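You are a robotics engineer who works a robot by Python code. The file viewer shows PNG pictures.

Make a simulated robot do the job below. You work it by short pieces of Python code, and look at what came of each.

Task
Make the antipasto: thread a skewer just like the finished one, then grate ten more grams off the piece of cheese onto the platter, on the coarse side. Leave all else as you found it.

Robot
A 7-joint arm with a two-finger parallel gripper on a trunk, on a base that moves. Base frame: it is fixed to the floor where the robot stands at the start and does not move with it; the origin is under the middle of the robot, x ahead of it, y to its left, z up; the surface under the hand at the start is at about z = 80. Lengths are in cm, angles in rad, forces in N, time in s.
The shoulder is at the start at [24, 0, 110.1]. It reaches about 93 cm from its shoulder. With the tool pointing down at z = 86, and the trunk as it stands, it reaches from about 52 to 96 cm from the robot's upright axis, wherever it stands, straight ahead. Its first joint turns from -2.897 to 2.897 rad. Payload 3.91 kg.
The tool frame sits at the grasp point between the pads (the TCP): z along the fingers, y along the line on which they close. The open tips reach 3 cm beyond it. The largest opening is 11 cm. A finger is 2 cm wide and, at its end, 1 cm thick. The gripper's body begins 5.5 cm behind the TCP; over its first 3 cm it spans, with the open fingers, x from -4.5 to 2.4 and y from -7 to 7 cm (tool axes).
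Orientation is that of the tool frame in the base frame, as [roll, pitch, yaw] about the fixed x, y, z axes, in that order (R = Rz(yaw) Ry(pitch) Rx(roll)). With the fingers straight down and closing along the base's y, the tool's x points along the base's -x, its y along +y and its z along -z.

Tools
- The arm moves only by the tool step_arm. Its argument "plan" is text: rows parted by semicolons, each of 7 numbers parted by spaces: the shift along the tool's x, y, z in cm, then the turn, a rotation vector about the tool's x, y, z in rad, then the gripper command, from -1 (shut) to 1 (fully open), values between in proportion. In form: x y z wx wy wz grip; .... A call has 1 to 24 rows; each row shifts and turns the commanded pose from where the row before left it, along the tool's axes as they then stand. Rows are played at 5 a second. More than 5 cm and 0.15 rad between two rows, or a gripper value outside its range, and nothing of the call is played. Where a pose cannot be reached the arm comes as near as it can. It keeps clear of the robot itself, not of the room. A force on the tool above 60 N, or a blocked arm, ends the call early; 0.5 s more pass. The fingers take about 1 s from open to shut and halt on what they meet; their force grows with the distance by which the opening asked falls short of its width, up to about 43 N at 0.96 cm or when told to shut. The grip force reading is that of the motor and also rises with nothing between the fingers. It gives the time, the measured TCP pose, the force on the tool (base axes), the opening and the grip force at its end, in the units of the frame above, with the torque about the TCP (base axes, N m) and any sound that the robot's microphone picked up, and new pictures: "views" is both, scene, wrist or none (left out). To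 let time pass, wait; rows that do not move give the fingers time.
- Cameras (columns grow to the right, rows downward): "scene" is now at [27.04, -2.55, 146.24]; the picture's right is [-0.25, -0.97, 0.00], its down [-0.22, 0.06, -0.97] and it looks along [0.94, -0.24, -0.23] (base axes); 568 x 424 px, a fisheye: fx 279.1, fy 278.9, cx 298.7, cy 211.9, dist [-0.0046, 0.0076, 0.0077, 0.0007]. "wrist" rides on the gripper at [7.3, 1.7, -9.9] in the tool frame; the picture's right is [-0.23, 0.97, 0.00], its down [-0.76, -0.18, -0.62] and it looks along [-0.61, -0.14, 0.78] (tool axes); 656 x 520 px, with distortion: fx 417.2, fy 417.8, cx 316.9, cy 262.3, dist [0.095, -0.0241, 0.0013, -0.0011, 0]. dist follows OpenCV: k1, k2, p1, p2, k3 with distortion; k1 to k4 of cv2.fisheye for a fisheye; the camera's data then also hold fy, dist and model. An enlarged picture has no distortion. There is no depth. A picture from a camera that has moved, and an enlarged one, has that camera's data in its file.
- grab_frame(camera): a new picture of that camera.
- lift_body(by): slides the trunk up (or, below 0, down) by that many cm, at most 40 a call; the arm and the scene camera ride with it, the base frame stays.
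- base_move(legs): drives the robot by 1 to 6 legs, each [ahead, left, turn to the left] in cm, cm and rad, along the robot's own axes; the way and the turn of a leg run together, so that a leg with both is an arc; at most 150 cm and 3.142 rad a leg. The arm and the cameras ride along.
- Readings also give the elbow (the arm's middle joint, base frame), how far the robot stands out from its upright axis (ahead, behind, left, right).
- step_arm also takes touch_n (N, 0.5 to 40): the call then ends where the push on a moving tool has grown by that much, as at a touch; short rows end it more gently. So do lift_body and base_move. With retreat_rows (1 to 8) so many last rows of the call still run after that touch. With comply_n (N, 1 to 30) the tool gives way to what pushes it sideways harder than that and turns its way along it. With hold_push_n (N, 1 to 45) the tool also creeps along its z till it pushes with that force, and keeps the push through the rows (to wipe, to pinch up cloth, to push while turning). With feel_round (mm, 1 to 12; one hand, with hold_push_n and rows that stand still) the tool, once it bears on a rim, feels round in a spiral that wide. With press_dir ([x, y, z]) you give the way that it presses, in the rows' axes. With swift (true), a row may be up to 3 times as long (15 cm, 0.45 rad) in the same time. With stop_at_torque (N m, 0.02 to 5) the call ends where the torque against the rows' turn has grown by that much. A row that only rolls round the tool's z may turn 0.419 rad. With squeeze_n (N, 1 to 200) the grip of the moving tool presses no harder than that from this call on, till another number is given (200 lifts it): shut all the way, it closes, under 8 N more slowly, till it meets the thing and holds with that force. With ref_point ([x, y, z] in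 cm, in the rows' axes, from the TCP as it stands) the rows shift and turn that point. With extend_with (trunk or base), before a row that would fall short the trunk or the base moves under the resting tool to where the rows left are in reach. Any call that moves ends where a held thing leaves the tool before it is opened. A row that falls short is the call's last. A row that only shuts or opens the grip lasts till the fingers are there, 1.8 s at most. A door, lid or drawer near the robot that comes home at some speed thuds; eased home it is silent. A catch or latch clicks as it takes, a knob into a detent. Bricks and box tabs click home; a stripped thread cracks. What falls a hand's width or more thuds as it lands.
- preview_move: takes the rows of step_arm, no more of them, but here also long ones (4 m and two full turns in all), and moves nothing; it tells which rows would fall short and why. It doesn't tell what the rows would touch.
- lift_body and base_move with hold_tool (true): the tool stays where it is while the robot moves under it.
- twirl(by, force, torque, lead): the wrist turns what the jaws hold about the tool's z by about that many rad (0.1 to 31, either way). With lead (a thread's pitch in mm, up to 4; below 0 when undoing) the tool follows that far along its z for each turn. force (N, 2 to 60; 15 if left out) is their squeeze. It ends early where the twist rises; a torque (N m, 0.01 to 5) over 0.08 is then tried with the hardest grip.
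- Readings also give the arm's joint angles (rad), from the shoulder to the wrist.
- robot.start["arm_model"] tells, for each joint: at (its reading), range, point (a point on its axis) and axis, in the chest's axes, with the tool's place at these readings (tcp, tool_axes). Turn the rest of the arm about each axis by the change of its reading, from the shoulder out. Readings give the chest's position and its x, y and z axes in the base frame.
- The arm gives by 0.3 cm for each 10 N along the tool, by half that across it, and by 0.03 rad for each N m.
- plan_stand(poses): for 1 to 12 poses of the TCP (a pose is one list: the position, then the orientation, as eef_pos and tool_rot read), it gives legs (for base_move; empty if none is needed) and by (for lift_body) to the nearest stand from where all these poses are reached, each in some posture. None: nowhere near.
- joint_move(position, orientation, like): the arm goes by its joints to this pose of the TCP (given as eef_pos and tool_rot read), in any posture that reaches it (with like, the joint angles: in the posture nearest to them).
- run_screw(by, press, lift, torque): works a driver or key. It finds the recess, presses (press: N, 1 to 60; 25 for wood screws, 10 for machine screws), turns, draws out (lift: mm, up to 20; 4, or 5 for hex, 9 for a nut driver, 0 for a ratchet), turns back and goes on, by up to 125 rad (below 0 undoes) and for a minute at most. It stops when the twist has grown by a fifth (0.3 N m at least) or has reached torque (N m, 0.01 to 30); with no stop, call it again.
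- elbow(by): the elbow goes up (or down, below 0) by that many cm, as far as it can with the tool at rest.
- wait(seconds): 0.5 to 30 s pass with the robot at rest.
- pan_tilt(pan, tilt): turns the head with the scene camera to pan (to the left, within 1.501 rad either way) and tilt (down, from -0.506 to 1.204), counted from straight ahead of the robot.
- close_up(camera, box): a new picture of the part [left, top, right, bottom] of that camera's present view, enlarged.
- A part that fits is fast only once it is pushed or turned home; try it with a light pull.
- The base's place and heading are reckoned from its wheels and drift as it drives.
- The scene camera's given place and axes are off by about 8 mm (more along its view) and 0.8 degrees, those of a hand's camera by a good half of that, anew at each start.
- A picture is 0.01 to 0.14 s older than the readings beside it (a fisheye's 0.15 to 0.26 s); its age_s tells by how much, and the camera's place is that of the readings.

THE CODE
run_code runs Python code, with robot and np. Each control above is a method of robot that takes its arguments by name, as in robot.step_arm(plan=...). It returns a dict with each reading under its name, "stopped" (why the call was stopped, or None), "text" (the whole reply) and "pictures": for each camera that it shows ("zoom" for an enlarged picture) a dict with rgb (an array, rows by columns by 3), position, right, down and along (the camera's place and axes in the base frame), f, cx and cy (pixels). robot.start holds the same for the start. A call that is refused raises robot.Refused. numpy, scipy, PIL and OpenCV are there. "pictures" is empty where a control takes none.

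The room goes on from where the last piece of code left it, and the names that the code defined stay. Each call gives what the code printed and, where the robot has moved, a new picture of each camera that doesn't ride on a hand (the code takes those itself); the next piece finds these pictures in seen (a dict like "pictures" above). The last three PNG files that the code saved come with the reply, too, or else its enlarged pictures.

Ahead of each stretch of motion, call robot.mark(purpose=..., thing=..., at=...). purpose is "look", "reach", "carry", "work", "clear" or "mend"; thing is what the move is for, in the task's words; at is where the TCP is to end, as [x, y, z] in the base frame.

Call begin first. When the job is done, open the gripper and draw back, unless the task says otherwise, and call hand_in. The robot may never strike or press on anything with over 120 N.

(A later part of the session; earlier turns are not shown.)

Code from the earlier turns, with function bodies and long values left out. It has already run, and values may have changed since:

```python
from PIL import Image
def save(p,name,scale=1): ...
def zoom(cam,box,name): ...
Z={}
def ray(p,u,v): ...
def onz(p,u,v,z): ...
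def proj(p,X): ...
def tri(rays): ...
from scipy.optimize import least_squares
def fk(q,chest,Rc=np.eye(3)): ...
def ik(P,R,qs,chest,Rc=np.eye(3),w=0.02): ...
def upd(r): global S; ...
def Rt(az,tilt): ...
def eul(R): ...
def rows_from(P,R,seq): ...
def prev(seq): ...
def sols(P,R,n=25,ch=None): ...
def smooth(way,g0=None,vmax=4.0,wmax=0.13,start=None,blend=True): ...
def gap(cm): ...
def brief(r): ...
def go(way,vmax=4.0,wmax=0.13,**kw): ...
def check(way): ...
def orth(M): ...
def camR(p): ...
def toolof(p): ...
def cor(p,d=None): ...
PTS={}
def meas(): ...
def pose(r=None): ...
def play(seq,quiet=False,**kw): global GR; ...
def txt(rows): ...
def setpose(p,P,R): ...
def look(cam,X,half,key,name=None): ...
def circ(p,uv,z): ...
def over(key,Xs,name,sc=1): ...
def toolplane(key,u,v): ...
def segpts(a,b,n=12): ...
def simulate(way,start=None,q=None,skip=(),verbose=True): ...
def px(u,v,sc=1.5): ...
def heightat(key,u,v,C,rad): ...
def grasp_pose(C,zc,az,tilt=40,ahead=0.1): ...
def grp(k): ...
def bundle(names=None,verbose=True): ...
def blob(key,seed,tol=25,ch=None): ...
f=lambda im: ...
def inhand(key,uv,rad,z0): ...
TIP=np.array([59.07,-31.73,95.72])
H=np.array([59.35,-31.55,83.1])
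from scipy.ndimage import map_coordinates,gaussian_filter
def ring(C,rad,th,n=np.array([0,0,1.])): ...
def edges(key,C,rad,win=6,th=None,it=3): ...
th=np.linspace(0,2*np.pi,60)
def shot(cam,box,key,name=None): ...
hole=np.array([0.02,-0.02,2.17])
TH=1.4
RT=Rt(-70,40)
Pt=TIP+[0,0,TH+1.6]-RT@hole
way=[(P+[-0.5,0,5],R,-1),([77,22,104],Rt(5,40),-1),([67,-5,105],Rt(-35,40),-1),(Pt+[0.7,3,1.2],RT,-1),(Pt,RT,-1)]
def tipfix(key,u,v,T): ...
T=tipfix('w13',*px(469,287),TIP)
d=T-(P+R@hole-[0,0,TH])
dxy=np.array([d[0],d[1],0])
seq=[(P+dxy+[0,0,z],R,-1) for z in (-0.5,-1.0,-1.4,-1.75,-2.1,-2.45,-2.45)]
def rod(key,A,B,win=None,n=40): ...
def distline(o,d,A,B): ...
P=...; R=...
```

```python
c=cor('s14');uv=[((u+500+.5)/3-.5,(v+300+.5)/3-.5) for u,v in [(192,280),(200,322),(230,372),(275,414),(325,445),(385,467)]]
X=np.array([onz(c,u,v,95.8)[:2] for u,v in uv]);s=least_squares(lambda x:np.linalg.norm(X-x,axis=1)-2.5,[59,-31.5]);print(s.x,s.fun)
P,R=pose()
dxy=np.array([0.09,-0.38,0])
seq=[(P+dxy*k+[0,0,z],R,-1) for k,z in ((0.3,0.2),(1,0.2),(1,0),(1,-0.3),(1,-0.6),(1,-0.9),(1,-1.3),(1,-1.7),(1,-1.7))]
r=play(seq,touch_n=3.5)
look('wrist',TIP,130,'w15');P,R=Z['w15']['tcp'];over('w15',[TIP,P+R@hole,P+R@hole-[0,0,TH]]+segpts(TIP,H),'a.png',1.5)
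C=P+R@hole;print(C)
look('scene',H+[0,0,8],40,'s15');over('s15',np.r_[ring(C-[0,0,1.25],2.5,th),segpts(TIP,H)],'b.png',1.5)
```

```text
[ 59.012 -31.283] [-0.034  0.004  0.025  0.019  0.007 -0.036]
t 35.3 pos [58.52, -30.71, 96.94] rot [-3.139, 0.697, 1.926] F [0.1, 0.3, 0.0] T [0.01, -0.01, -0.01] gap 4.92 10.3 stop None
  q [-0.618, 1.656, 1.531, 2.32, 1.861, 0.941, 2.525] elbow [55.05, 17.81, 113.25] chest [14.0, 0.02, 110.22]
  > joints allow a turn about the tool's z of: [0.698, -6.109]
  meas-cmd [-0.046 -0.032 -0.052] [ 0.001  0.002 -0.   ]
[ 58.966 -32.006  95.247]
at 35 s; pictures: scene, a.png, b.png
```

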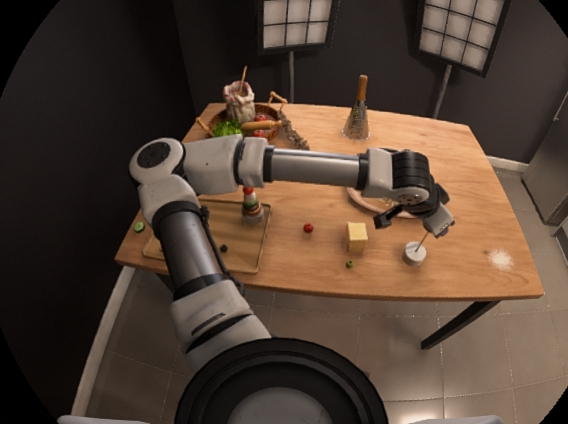

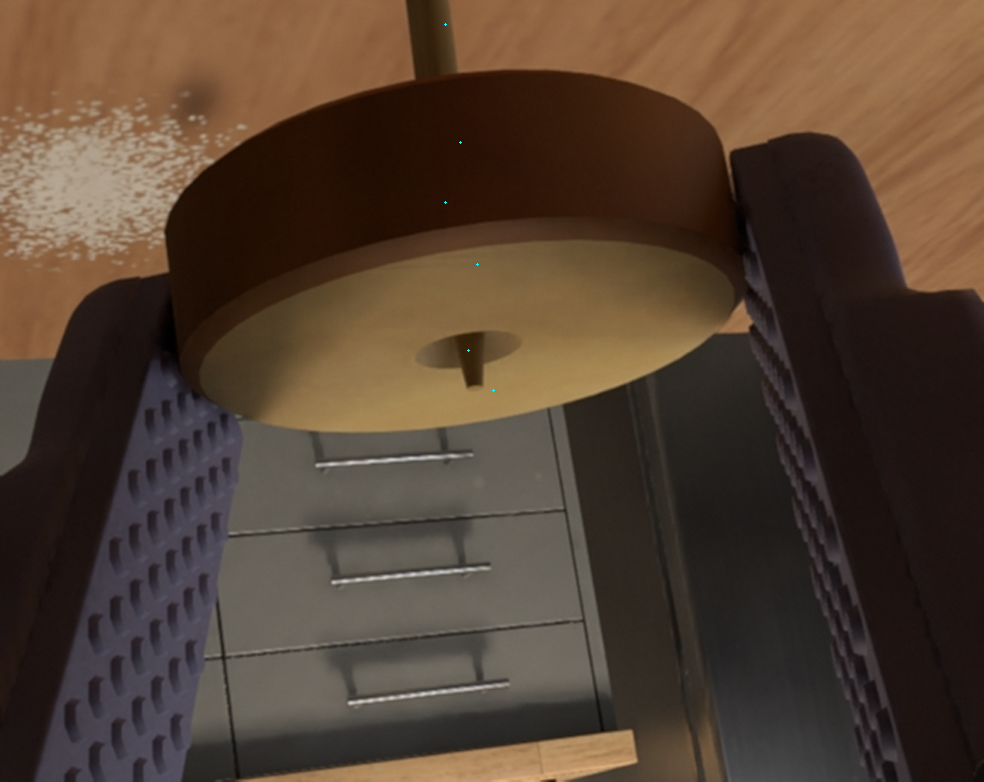

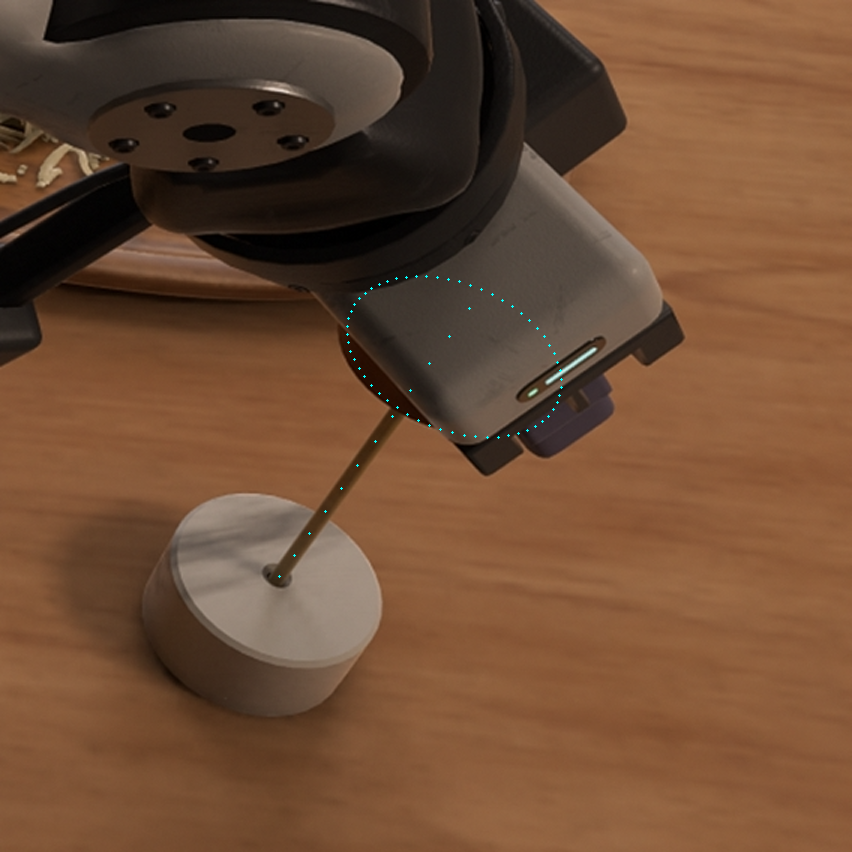

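```python
P,R=pose()
r=go([(P+[0.28,0.18,-10.7],R,-1)],vmax=1.0,touch_n=5)
P,R=meas();C=P+R@hole;print(C)
look('wrist',C,150,'w16','a.png')
look('scene',H+[0,0,8],40,'s16');over('s16',np.r_[ring(H-[0,0,3],2.9,th),segpts(TIP,H)],'b.png',1.5)
```

```text
t 40.1 pos [58.83, -30.35, 86.19] rot [-3.139, 0.697, 1.926] F [-0.1, 0.7, -0.3] T [-0.02, 0.0, -0.03] gap 4.92 10.4 stop None
  q [-0.614, 1.489, 1.785, 2.288, 2.171, 0.864, 2.499] elbow [55.28, 17.87, 106.55] chest [14.0, 0.02, 110.21]
  > joints allow a turn about the tool's z of: [1.396, -6.283]
  meas-cmd [-0.021  0.064 -0.123] [ 0.002  0.001 -0.   ]
[ 59.272 -31.728  84.476]
at 40 s; pictures: scene, a.png, b.png
```

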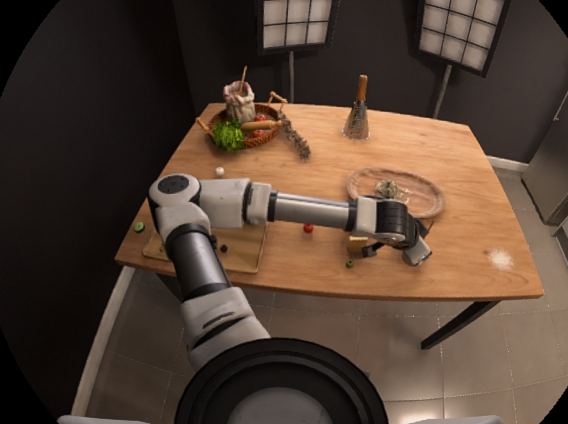

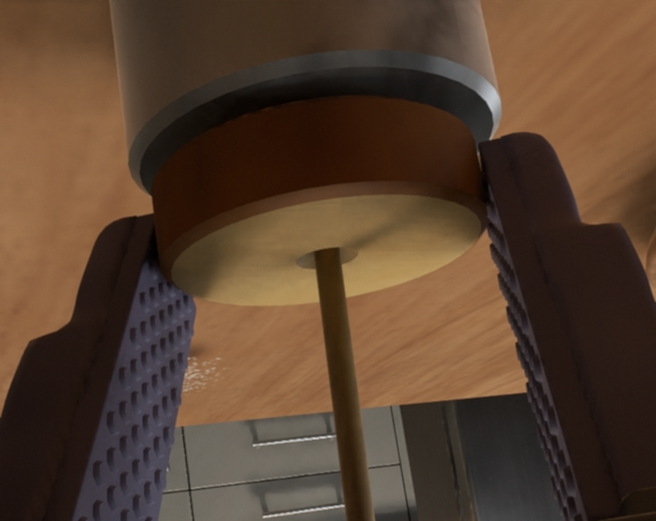

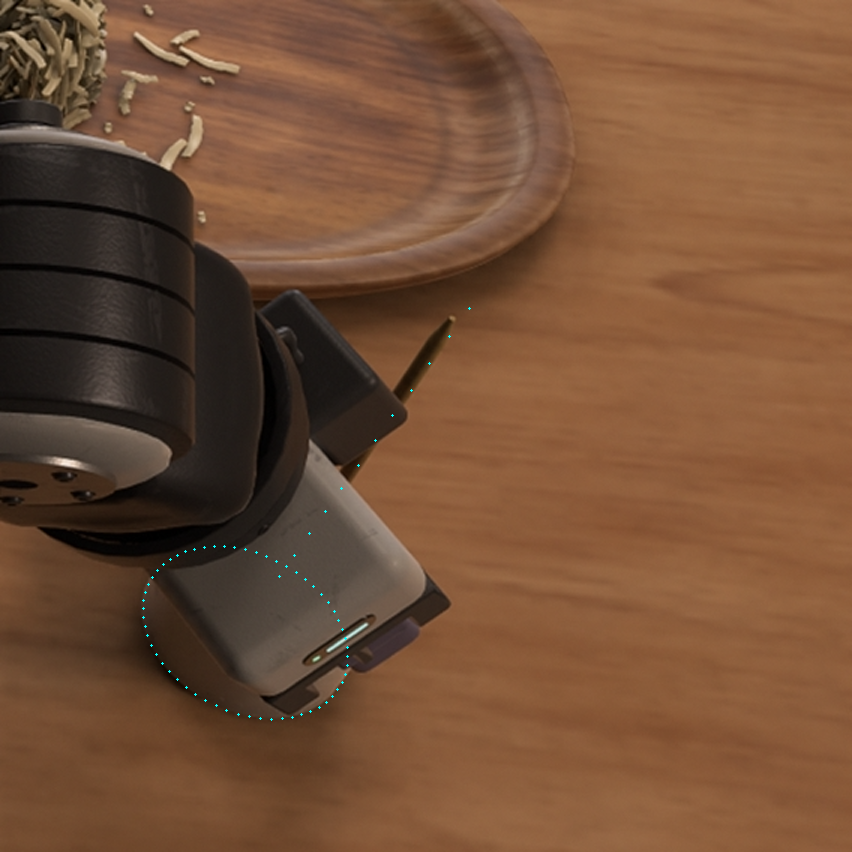

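```python
c=cor('w_r');print([onz(c,u,v,z) for u,v,z in [(341,285,80.7),(355,285,81.5),(385,60,80.7),(403,60,81.5)]])
print(edges('w1l',PTS['sal'],2.05),edges('wf1',PTS['cuc'],1.9))
Pg,Rg=grasp_pose(PTS['sal'],81.05,20)
P,R=pose()
way=[(P-R[:,2]*5+[-0.3,0.8,0],R,gap(7)),([59,-19,100],Rt(-58,40),gap(7)),([65,6,104],Rt(-20,40),gap(7)),([70,25,100],Rt(10,40),gap(6.5)),(Pg+[-1.5,-0.6,5],Rg,gap(6.2))]
simulate(way+[(Pg,Rg,gap(6))]);prev(way+[(Pg,Rg,gap(6))])
```

```text
[array([80.846, 36.027, 80.7  ]), array([80.415, 36.527, 81.5  ]), array([68.468, 37.903, 80.7  ]), array([68.306, 38.414, 81.5  ])]
(array([75.701, 33.737, 81.739]), np.float64(2.0655527210079567), np.float64(0.2787027577490234)) (array([70.937, 44.11 , 81.126]), np.float64(1.82101098707365), np.float64(1.3688685124766906))
rows 22 err 0.0 elbow [ 27.053  35.526 104.016] min z 104.0 q [-1.583  1.413  1.724  1.843  2.257  0.934  2.323] 
  {'fin': (5.1, 'fing'), 'yel': (3.4, 'body'), 'cheese': (5.2, 'body'), 'sk': (0.9, 'fing'), 'hold': (2.0, 'fing'), 'table': (4.5, 'cam')}
every row is in reach
at 40 s; pictures: scene
```

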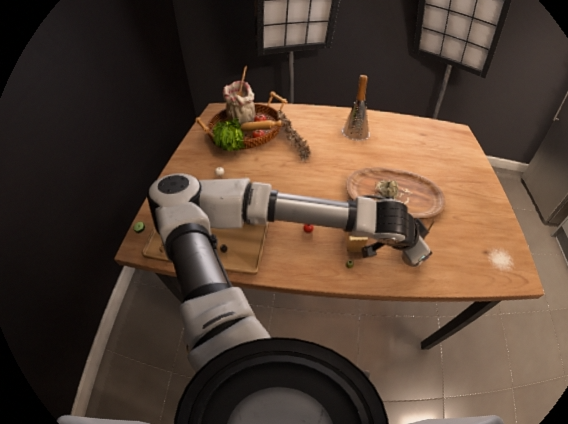

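```python
Pg,Rg=grasp_pose([75.85,33.8],81.05,68)
way=[(P-R[:,2]*5+[-0.3,0.8,0],R,gap(7)),([59,-19,100],Rt(-52,40),gap(7)),([66,5,105],Rt(0,40),gap(7)),([72,24,102],Rt(45,40),gap(6.5)),(Pg+[-0.6,-1.5,5.5],Rg,gap(6.2))]
simulate(way+[(Pg,Rg,gap(6))]);prev(way+[(Pg,Rg,gap(6))])
robot.mark(purpose="clear",thing="bread slice",at=list(way[0][0]))
r=play([(P,R,gap(7))],quiet=True)
robot.mark(purpose="reach",thing="salami slice",at=list(Pg))
r=play(smooth(way)+[way[-1]])
look('wrist',PTS['sal'],130,'w17');over('w17',[PTS['sal']],'a.png',1.5)
look('scene',H+[0,0,6],36,'s17');over('s17',[TIP,H+[0,0,1.4]],'b.png',1.5)
```

```text
rows 24 err 0.0 elbow [ 37.824  33.393 108.341] min z 107.6 q [-1.273  1.543  1.816  1.74   2.342  1.45   1.346] 
  {'fin': (3.6, 'wrist'), 'finb': (7.0, 'cam'), 'yel': (2.8, 'cam'), 'cheese': (5.2, 'body'), 'sk': (0.9, 'fing'), 'hold': (1.9, 'fing'), 'table': (4.5, 'cam')}
every row is in reach
t 45.8 pos [75.02, 31.11, 89.3] rot [3.14, 0.695, -1.961] F [0.0, -0.5, 0.7] T [0.0, 0.02, -0.01] gap 6.32 0.0 stop None
  q [-1.279, 1.644, 1.758, 1.806, 2.232, 1.499, 1.346] elbow [37.64, 33.49, 112.02] chest [14.01, 0.02, 110.2]
  > joints allow a turn about the tool's z of: [1.92, -4.887]
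  meas-cmd [ 0.211 -0.038 -0.059] [-0.003  0.002 -0.006]
at 46 s; pictures: scene, a.png, b.png
```

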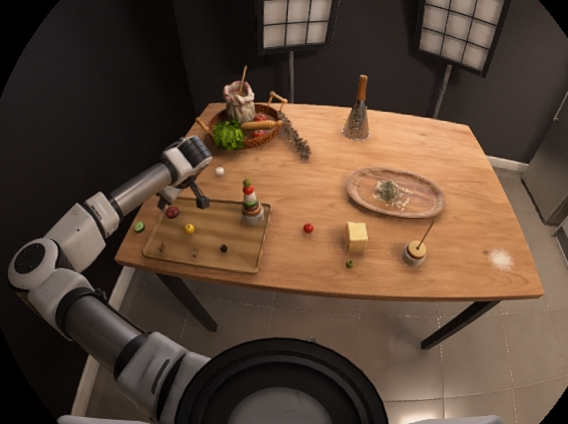

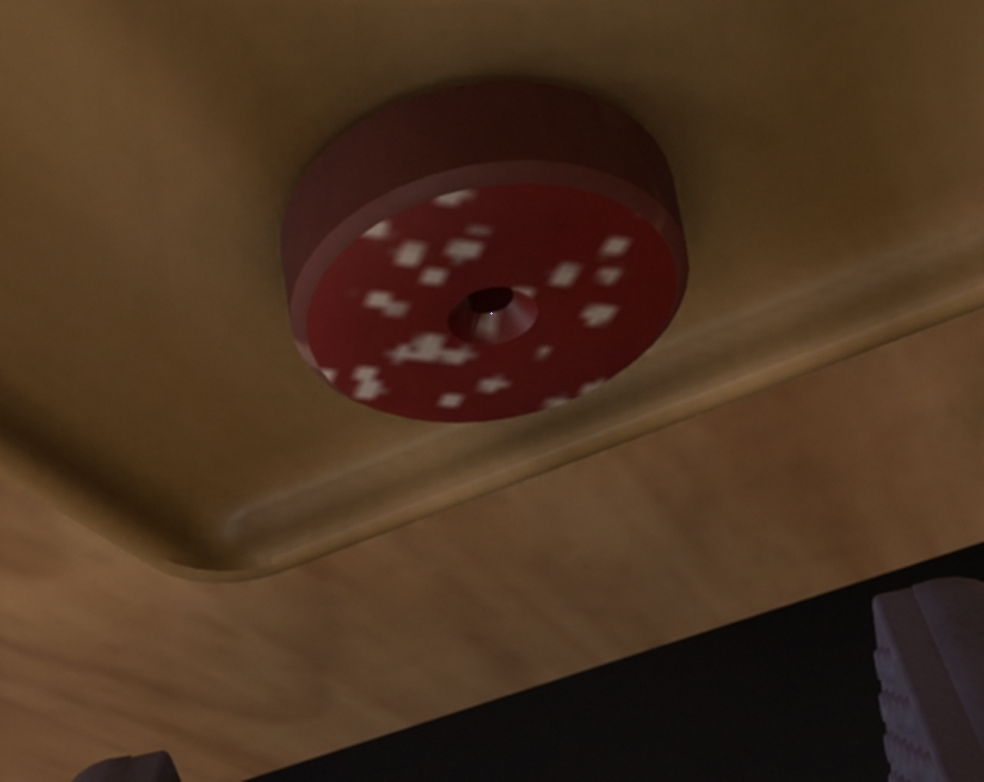

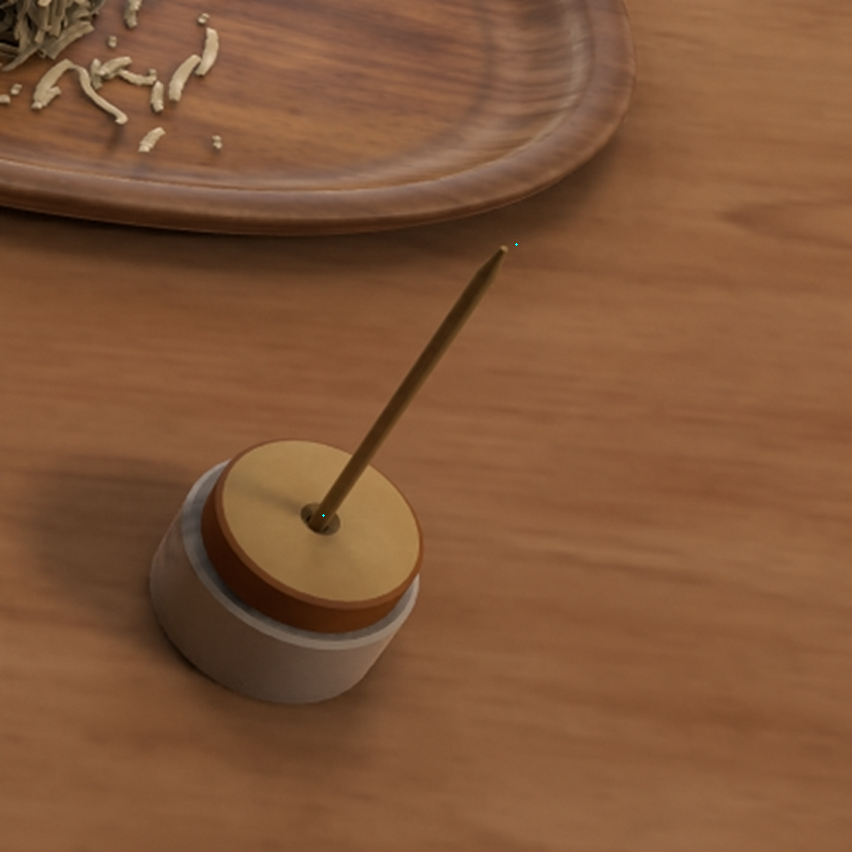

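```python
C,rad,e=edges('w17',onz(cor('w17'),*px(493,315),81.74),2.05);print(C,rad,e,heightat('w17',*px(500,82),C,rad+.15))
dT=onz(cor('s17'),*px(503,247.5),95.7)-onz(cor('s9'),*px(517,241),95.7);print(dT)
Pg,Rg=grasp_pose([75.75,33.83],80.92,68)
r=play(smooth([(Pg,Rg,gap(5.8))],vmax=2.2)+[(Pg,Rg,gap(5.8)),(Pg,Rg,-1)],squeeze_n=9)
look('wrist',PTS['sal'],130,'w18','b.png');
```

```text
[75.917 33.875 81.74 ] 1.9435775799601454 0.24940663352478643 [74.577 32.267 80.763]
[-0.109  0.329  0.   ]
t 48.7 pos [75.49, 32.55, 83.75] rot [3.14, 0.695, -1.963] F [0.2, -0.3, -0.3] T [0.01, 0.01, 0.0] gap 4.12 11.7 stop None
  q [-1.264, 1.576, 1.848, 1.738, 2.314, 1.417, 1.326] elbow [37.9, 33.38, 109.47] chest [14.0, 0.02, 110.2]
  > mean force: [0.02, 0.12, 0.01]
  > joints allow a turn about the tool's z of: [1.92, -4.712]
  meas-cmd [ 0.212 -0.138 -0.01 ] [-0.002  0.002 -0.008]
at 49 s; pictures: scene, b.png
```

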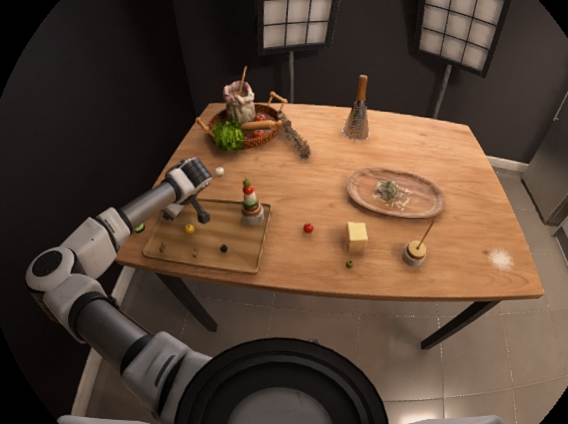

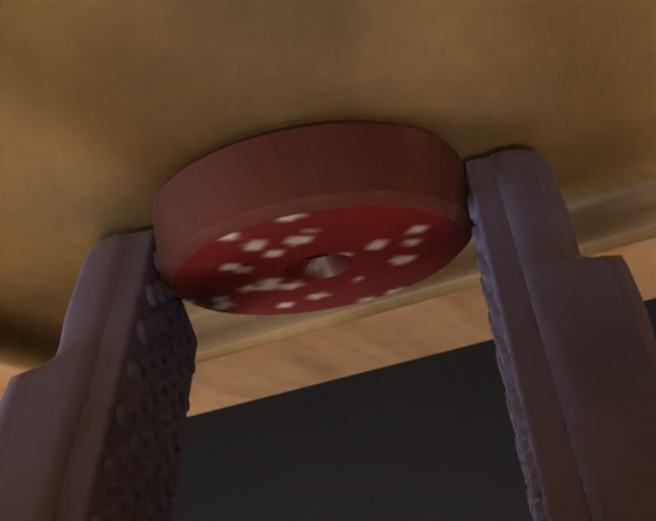

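```python
def inhand2(key,uv,z,rtrue):
    c=cor(key);C,rad,e=edges(key,onz(c,*uv,z),rtrue);X=c['position']+(C-c['position'])*rtrue/rad;P,R=Z[key]['tcp'];print(C,rad,e);return R.T@(X-P)
hole=inhand2('w18',(320,266),81.74,1.95);print(hole);assert np.linalg.norm(hole-[0.3,0,2.4])<0.6
TH=1.1
TIPr=np.array([58.97,-31.98,95.7])+dT   # point in the arm's readings
TIPs=TIP+dT                              # point as the head camera sees it
P,R=pose()
Pt=TIPr+[0,0,TH+1.4]-RT@hole
way=[(P+[0,0,5],R,-1),([72,25,103],Rt(50,40),-1),([66,0,105],Rt(-15,40),-1),(Pt+[0.7,3,1.2],RT,-1),(Pt,RT,-1)]
simulate(way)
robot.mark(purpose="carry",thing="salami slice",at=list(H+[0,0,1.4+TH]-RT@hole))
r=play(smooth(way)+[way[-1]]*2)
def align_pics(n,rad):
    look('wrist',TIPr+[0,0,1],130,'w%d'%n);P,R=Z['w%d'%n]['tcp'];C=P+R@hole;print('hole',C,'tip',TIPr)
    over('w%d'%n,[TIPr,C,C-[0,0,TH],np.r_[C[:2],95.7]],'a.png',1.5)
    look('scene',TIPs+[0,0,-1],24,'s%d'%n);over('s%d'%n,np.r_[ring(C-[0,0,TH-.12]+TIPs-TIPr,rad,th),segpts(TIPs,H)],'b.png',1.5)
align_pics(19,2.1)
```

```text
[76.127 33.992 81.74 ] 1.962868038232271 0.44438479216764376
[ 0.135 -0.02   2.522]
rows 24 err 0.0 elbow [ 54.775  18.315 115.347] min z 110.5 q [-0.634  1.702  1.449  2.319  1.756  0.96   2.555] 
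  {'fin': (4.4, 'wrist'), 'finb': (7.4, 'cam'), 'yel': (4.2, 'cam'), 'sk': (1.8, 'fing'), 'table': (6.4, 'cam')}
t 54.6 pos [58.34, -30.24, 100.17] rot [3.14, 0.695, 1.913] F [0.3, 0.5, 0.2] T [0.02, 0.02, -0.03] gap 4.12 11.5 stop None
  q [-0.635, 1.709, 1.452, 2.32, 1.749, 0.955, 2.56] elbow [54.78, 18.38, 115.39] chest [13.99, 0.03, 110.2]
  > mean force: [0.33, -0.23, -0.55]
  > joints allow a turn about the tool's z of: [0.349, -5.934]
  meas-cmd [-0.12  -0.002 -0.052] [ 0.003 -0.    -0.006]
hole [ 58.734 -31.65   98.144] tip [ 58.861 -31.651  95.7  ]
at 55 s; pictures: scene, a.png, b.png
```

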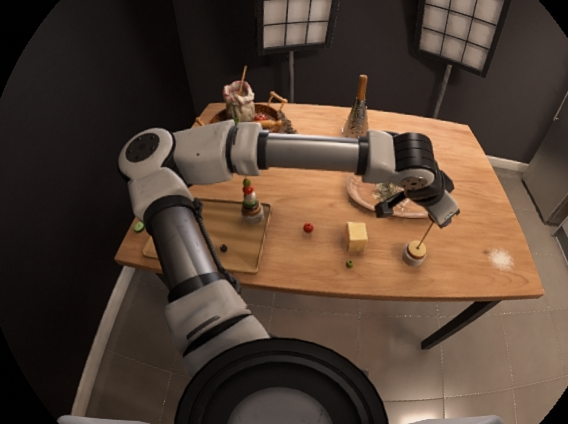

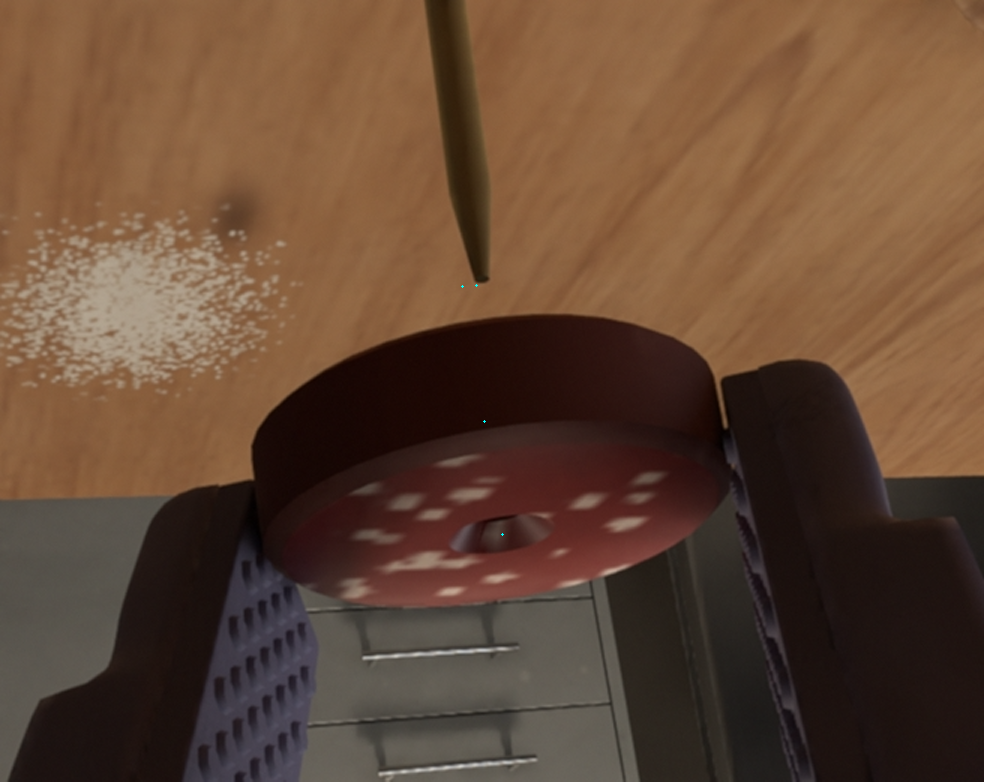

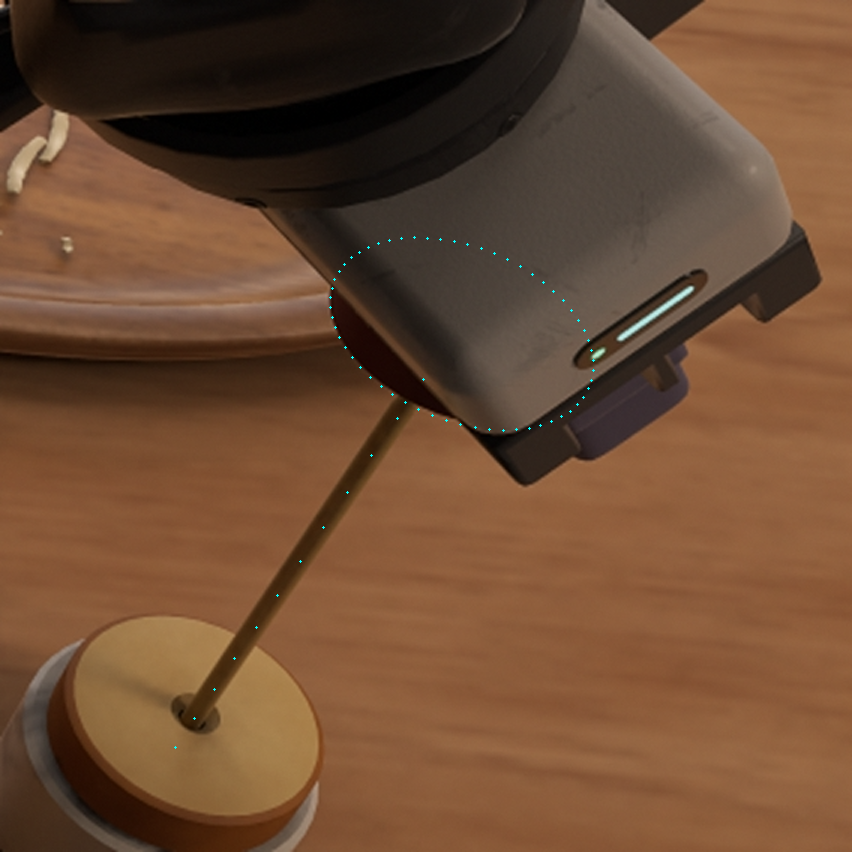

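```python
def thread(n,u,v,extra=(0,0),thing='',through=0.7):
    T=tipfix('w%d'%n,*px(u,v),TIPr);P,R=Z['w%d'%n]['tcp'];d=T-(P+R@hole-[0,0,TH]);print(T,d)
    P,R=pose();dxy=np.array([d[0]+extra[0],d[1]+extra[1],0])
    robot.mark(purpose="work",thing=thing+" onto the skewer",at=list(np.r_[H[:2],STACK+TH]-RT@hole))
    zs=[-0.3]+list(np.linspace(-0.7,d[2]-TH-through,int(round((TH+through-d[2]-0.7)/0.38))+1))
    return play([(P+dxy+[0,0,z],R,-1) for z in zs],touch_n=3.5)
def slide():
    Pm,Rm=meas();C=Pm+Rm@hole;P,R=pose();dz=STACK+TH+0.05-C[2]
    k=-dz/12.6;lean=(np.array([59.33,-31.55])-TIPs[:2])*k
    return go([(P+np.r_[lean,dz],R,-1)],vmax=1.0,touch_n=5)
STACK=84.45
r=thread(19,482,279,extra=(-0.02,0),thing='salami slice')
if not r['stopped']:
    look('wrist',TIPr,130,'w20','b.png')
    r=slide()
P,R=meas();C=P+R@hole;print(C)
look('wrist',C,150,'w21','a.png');
```

```text
[ 58.922 -31.614  95.658] [ 0.189  0.036 -1.385]
t 56.7 pos [58.51, -30.11, 96.84] rot [-3.142, 0.695, 1.915] F [0.3, -0.1, -0.7] T [0.03, 0.0, 0.0] gap 4.12 11.3 stop None
  q [-0.634, 1.669, 1.536, 2.327, 1.845, 0.923, 2.543] elbow [54.89, 18.5, 113.81] chest [14.01, 0.02, 110.19]
  > joints allow a turn about the tool's z of: [0.524, -6.109]
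  meas-cmd [-0.016  0.02  -0.197] [ 0.003  0.001 -0.004]
t 60.8 pos [58.8, -30.2, 87.86] rot [3.14, 0.696, 1.915] F [-0.1, -1.0, -0.6] T [0.0, -0.04, -0.01] gap 4.12 10.8 stop None
  q [-0.62, 1.536, 1.759, 2.304, 2.119, 0.853, 2.503] elbow [55.4, 17.93, 108.19] chest [14.01, 0.02, 110.19]
  > joints allow a turn about the tool's z of: [1.222, -6.283]
  meas-cmd [-0.015  0.083  0.03 ] [ 0.002 -0.001 -0.004]
[ 59.279 -31.64   85.829]
at 61 s; pictures: scene, b.png, a.png
```

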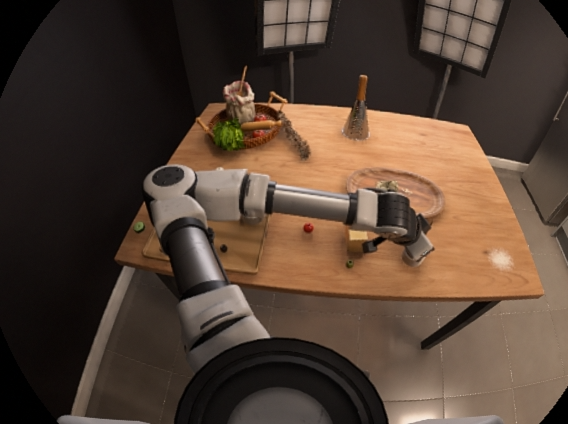

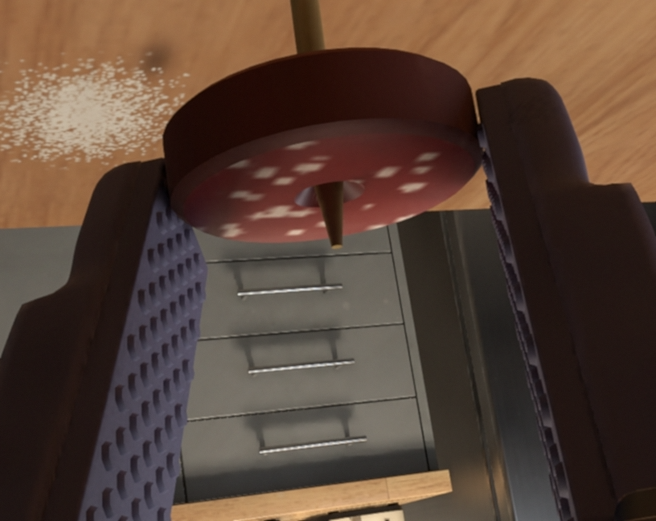

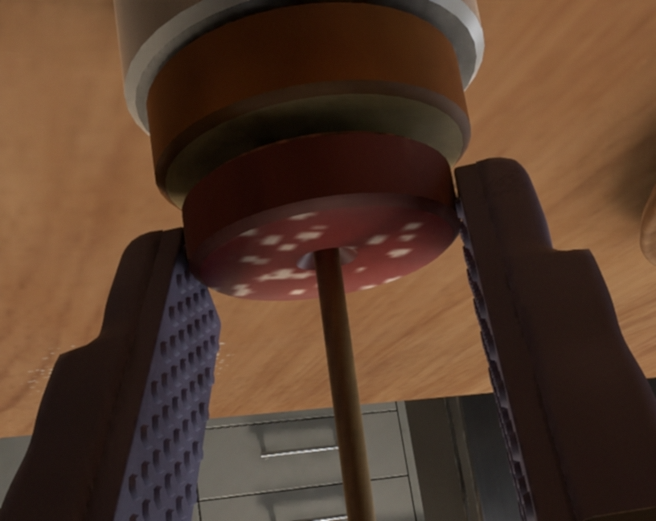

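```python
P,R=pose()
Pg,Rg=grasp_pose([71.0,44.08],80.35,42)
P0=P-[0,0,0.12]
way=[(P0-R[:,2]*5+[-0.3,0.8,0],R,gap(6.2)),([59,-19,100.5],Rt(-55,40),gap(6.2)),([64,6,104],Rt(-15,40),gap(6.2)),([66,28,100],Rt(25,40),gap(6.2)),(Pg+[-1.2,-1.2,5.5],Rg,gap(6.0))]
simulate(way+[(Pg,Rg,gap(6))]);prev(way+[(Pg,Rg,gap(6))])
robot.mark(purpose="clear",thing="salami slice",at=list(way[0][0]))
r=play([(P0,R,-1),(P0,R,gap(6.2))],quiet=True)
look('wrist',C,150,'w22','c.png');
robot.mark(purpose="reach",thing="cucumber slice",at=list(Pg))
r=play(smooth(way)+[way[-1]])
look('wrist',PTS['cuc'],130,'w23');over('w23',[PTS['cuc']],'a.png',1.5)
look('scene',H+[0,0,6],36,'s23');over('s23',[TIPs,H+[0,0,2.5]],'b.png',1.5)
```

```text
rows 24 err 0.0 elbow [ 24.583  35.76  104.653] min z 104.7 q [-1.652  1.433  1.745  1.763  2.352  1.024  2.057] 
  {'fin': (6.8, 'fing'), 'yel': (7.1, 'body'), 'cheese': (6.4, 'cam'), 'sk': (0.9, 'fing'), 'hold': (3.4, 'fing'), 'table': (3.8, 'cam')}
every row is in reach
t 66.7 pos [68.97, 42.24, 88.46] rot [3.135, 0.693, -2.415] F [0.0, 0.1, 0.6] T [-0.03, 0.0, 0.0] gap 5.95 0.1 stop None
  q [-1.682, 1.529, 1.691, 1.85, 2.255, 1.082, 2.051] elbow [23.51, 36.18, 108.47] chest [13.99, 0.01, 110.22]
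  > joints allow a turn about the tool's z of: [1.222, -5.76]
  meas-cmd [ 0.098  0.104 -0.273] [ 0.001  0.008 -0.002]
at 67 s; pictures: scene, c.png, a.png, b.png
```

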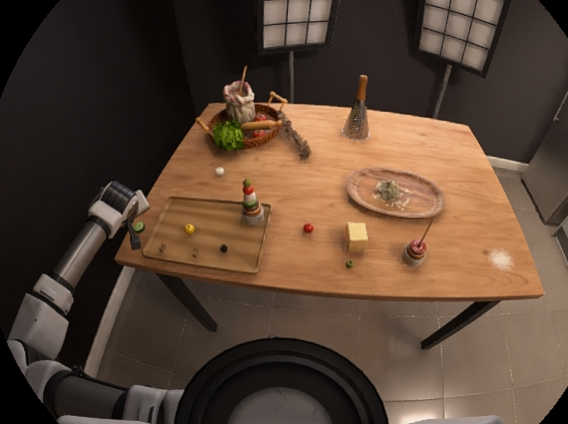

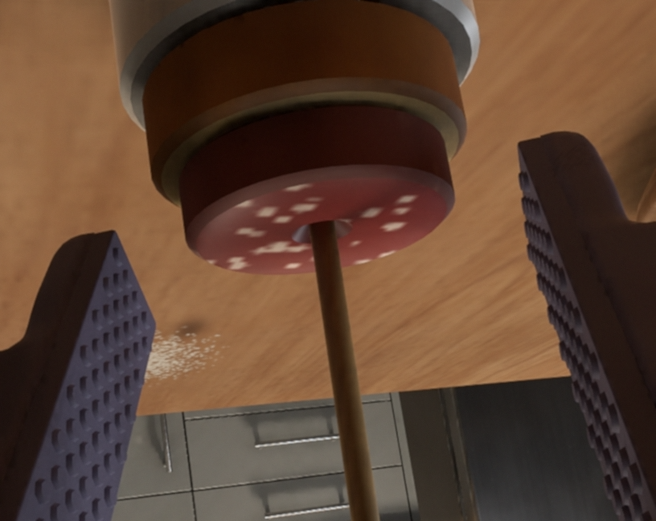

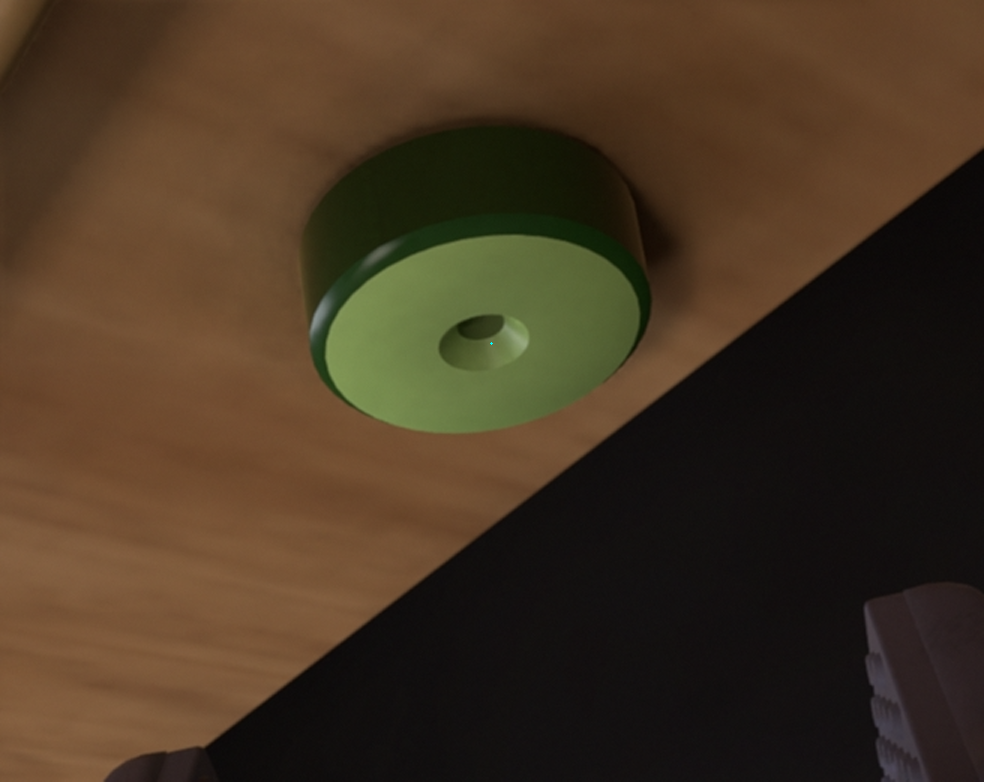

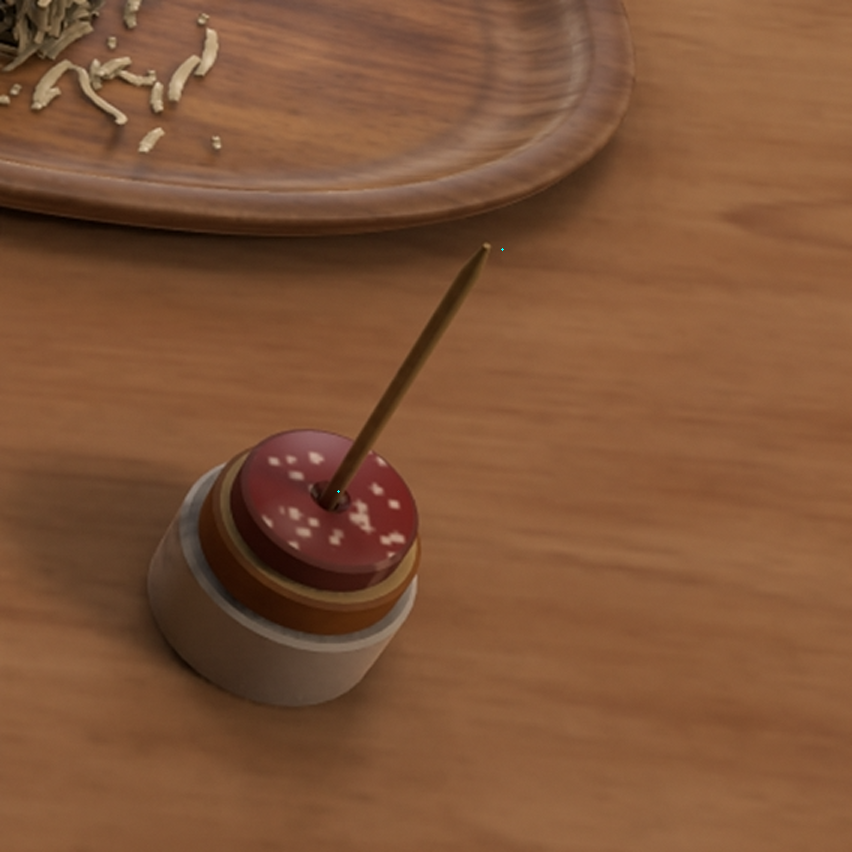

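```python
C,rad,e=edges('w23',onz(cor('w23'),*px(484,342),81.15),1.65);print(C,rad,e,heightat('w23',*px(490,126),C,rad+.15))
def newtip(key,u,v):
    global dT,TIPr,TIPs
    dT=onz(cor(key),*px(u,v-1.5),95.7)-onz(cor('s9'),*px(517,241),95.7)
    TIPr=np.array([58.99,-31.96,95.68])+dT;TIPs=TIP+dT;print('tip',TIPs)
newtip('s23',486,246)
Pg,Rg=grasp_pose(C[:2]-[0.07,0.07],80.5,42)
r=play(smooth([(Pg,Rg,gap(5.2))],vmax=2.2)+[(Pg,Rg,gap(5.2)),(Pg,Rg,-1)],squeeze_n=9)
look('wrist',PTS['cuc'],130,'w24','b.png');
```

```text
[71.065 43.975 81.15 ] 1.6446854777628206 0.057464215786935516 [69.406 43.29  80.09 ]
tip [ 59.061 -31.087  95.72 ]
t 69.6 pos [70.26, 43.13, 83.14] rot [3.139, 0.696, -2.411] F [-0.1, 0.1, 0.2] T [0.02, -0.02, 0.04] gap 3.51 12.1 stop None
  q [-1.642, 1.442, 1.754, 1.756, 2.349, 1.018, 2.049] elbow [25.04, 35.93, 105.16] chest [13.99, 0.02, 110.2]
  > mean force: [0.2, 0.05, 0.29]
  > joints allow a turn about the tool's z of: [1.745, -5.76]
  meas-cmd [ 0.123  0.09  -0.189] [ 0.     0.003 -0.001]
at 70 s; pictures: scene, b.png
```

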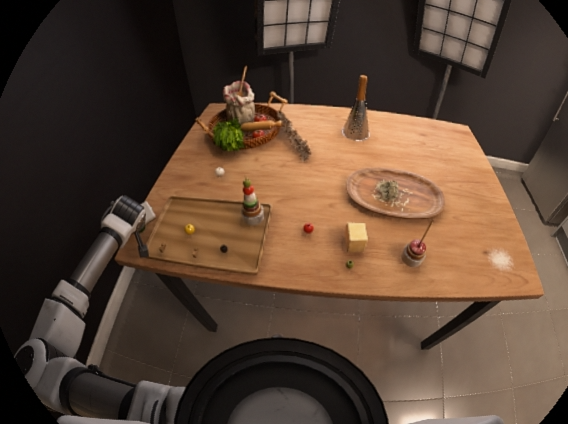

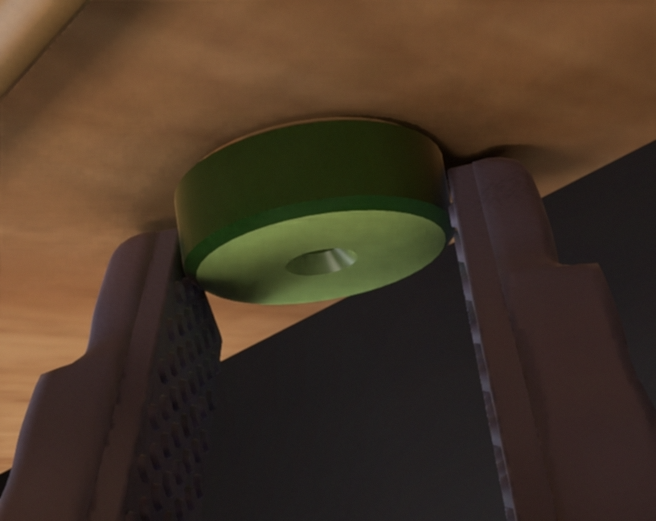

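```python
hole=inhand2('w24',(321,262),81.17,1.65);print(hole);assert np.linalg.norm(hole-[0.3,0,2.4])<0.6
TH=1.2;STACK=85.4
P,R=pose()
Pt=TIPr+[0.08,0,TH+1.4]-RT@hole
way=[(P+[0,0,5],R,-1),([67,28,102],Rt(25,40),-1),([64,0,104],Rt(-22,40),-1),(Pt+[0.7,3,1.2],RT,-1),(Pt,RT,-1)]
simulate(way)
robot.mark(purpose="carry",thing="cucumber slice",at=list(np.r_[H[:2],STACK+TH]-RT@hole))
r=play(smooth(way,vmax=4.4)+[way[-1]]*2)
align_pics(25,1.8)
```

```text
[71.087 43.961 81.17 ] 1.6435527078296588 0.2502276545932346
[ 0.339 -0.014  2.38 ]
rows 23 err 0.0 elbow [ 54.607  18.427 115.867] min z 106.1 q [-0.64   1.717  1.454  2.312  1.743  0.944  2.564] 
  {'fin': (7.1, 'fing'), 'yel': (8.0, 'body'), 'sk': (1.9, 'fing'), 'table': (5.9, 'cam')}
t 74.3 pos [58.65, -30.15, 100.26] rot [-3.14, 0.693, 1.916] F [-0.5, 0.0, -0.4] T [0.01, 0.01, 0.0] gap 3.51 11.6 stop None
  q [-0.642, 1.735, 1.463, 2.309, 1.73, 0.929, 2.569] elbow [54.57, 18.74, 116.34] chest [13.99, -0.05, 110.17]
  > mean force: [-0.39, -0.65, -0.65]
  > joints allow a turn about the tool's z of: [0.349, -5.934]
  meas-cmd [-0.01   0.017 -0.062] [ 0.004  0.003 -0.004]
hole [ 59.041 -31.292  98.212] tip [ 58.981 -31.317  95.68 ]
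at 74 s; pictures: scene, a.png, b.png
```

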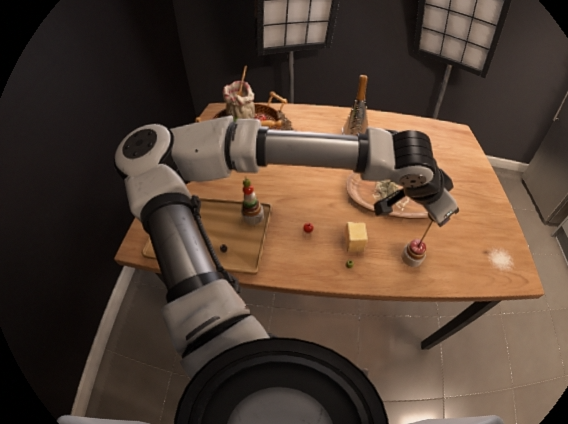

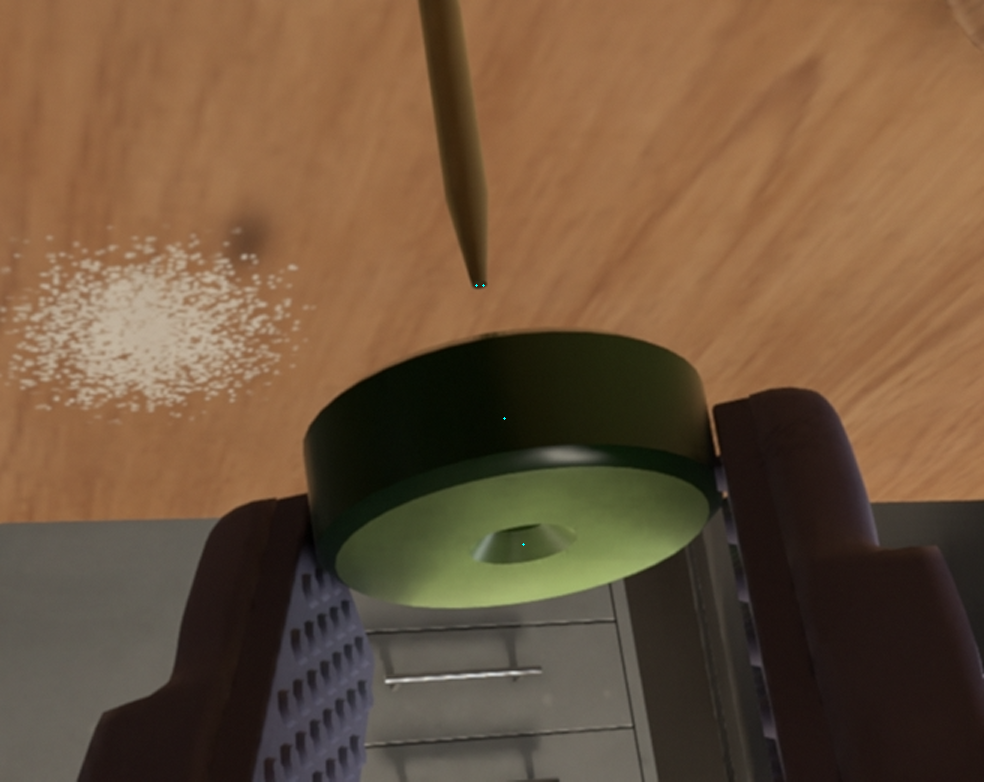

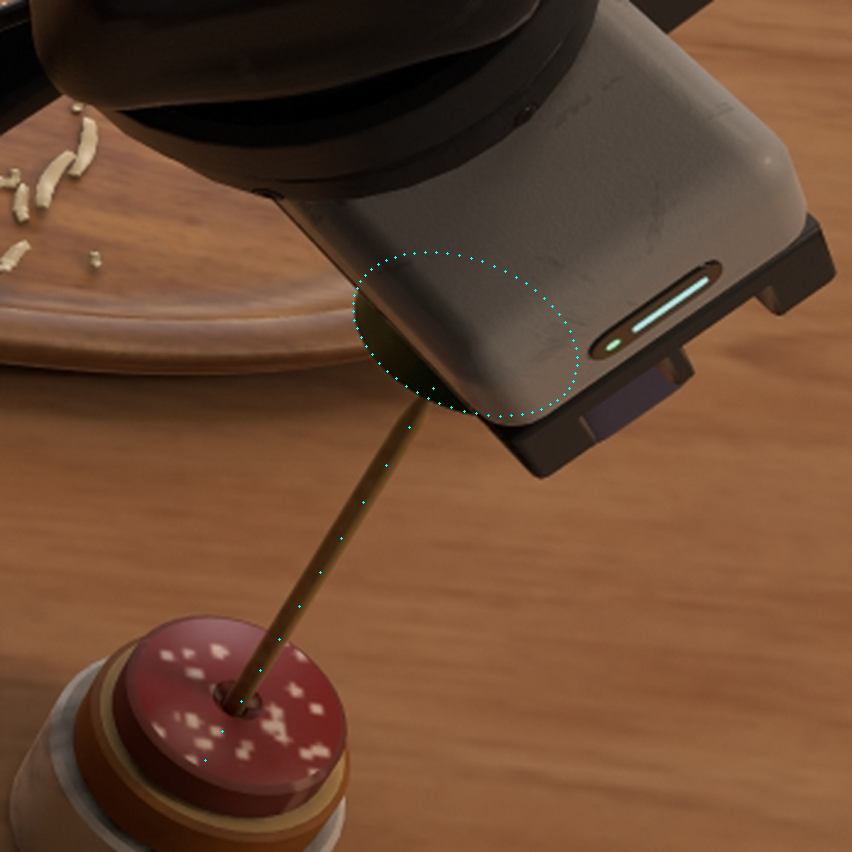

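```python
def threadall(n,u,v,extra=(0,0),thing=''):
    T=tipfix('w%d'%n,*px(u,v),TIPr);P,R=Z['w%d'%n]['tcp'];d=T-(P+R@hole-[0,0,TH]);print(T,d)
    P,R=pose();dxy=np.array([d[0]+extra[0],d[1]+extra[1],0])
    robot.mark(purpose="work",thing=thing+" onto the skewer",at=list(np.r_[H[:2],STACK+TH]-RT@hole))
    zs=[-0.3]+list(np.arange(-0.7,d[2]-1.3,-0.38));zend=d[2]-(95.68-STACK)+0.08
    zs+=list(np.linspace(zs[-1],zend,max(2,int(np.ceil((zs[-1]-zend)/0.98))+1)))[1:]
    lean=(np.array([59.28,-31.5])-TIPs[:2])/12.6
    return play([(P+dxy+np.r_[lean*max(0,d[2]-z-TH/2),z],R,-1) for z in zs],touch_n=4)
r=threadall(25,479,285,thing='cucumber slice')
P,R=meas();C=P+R@hole;print(C)
look('wrist',C,150,'w26','a.png');
```

```text
[ 59.01  -31.314  95.686] [-0.03  -0.022 -1.326]
t 79.7 pos [58.74, -30.27, 88.82] rot [-3.14, 0.695, 1.916] F [0.9, 1.0, -0.8] T [-0.04, 0.01, 0.01] gap 3.51 12.0 stop None
  q [-0.611, 1.576, 1.745, 2.307, 2.091, 0.845, 2.485] elbow [55.56, 17.58, 109.97] chest [14.0, -0.07, 110.17]
  > joints allow a turn about the tool's z of: [1.222, -6.283]
  meas-cmd [-0.046  0.138 -0.027] [ 0.003  0.002 -0.004]
[ 59.142 -31.51   86.722]
at 80 s; pictures: scene, a.png
```

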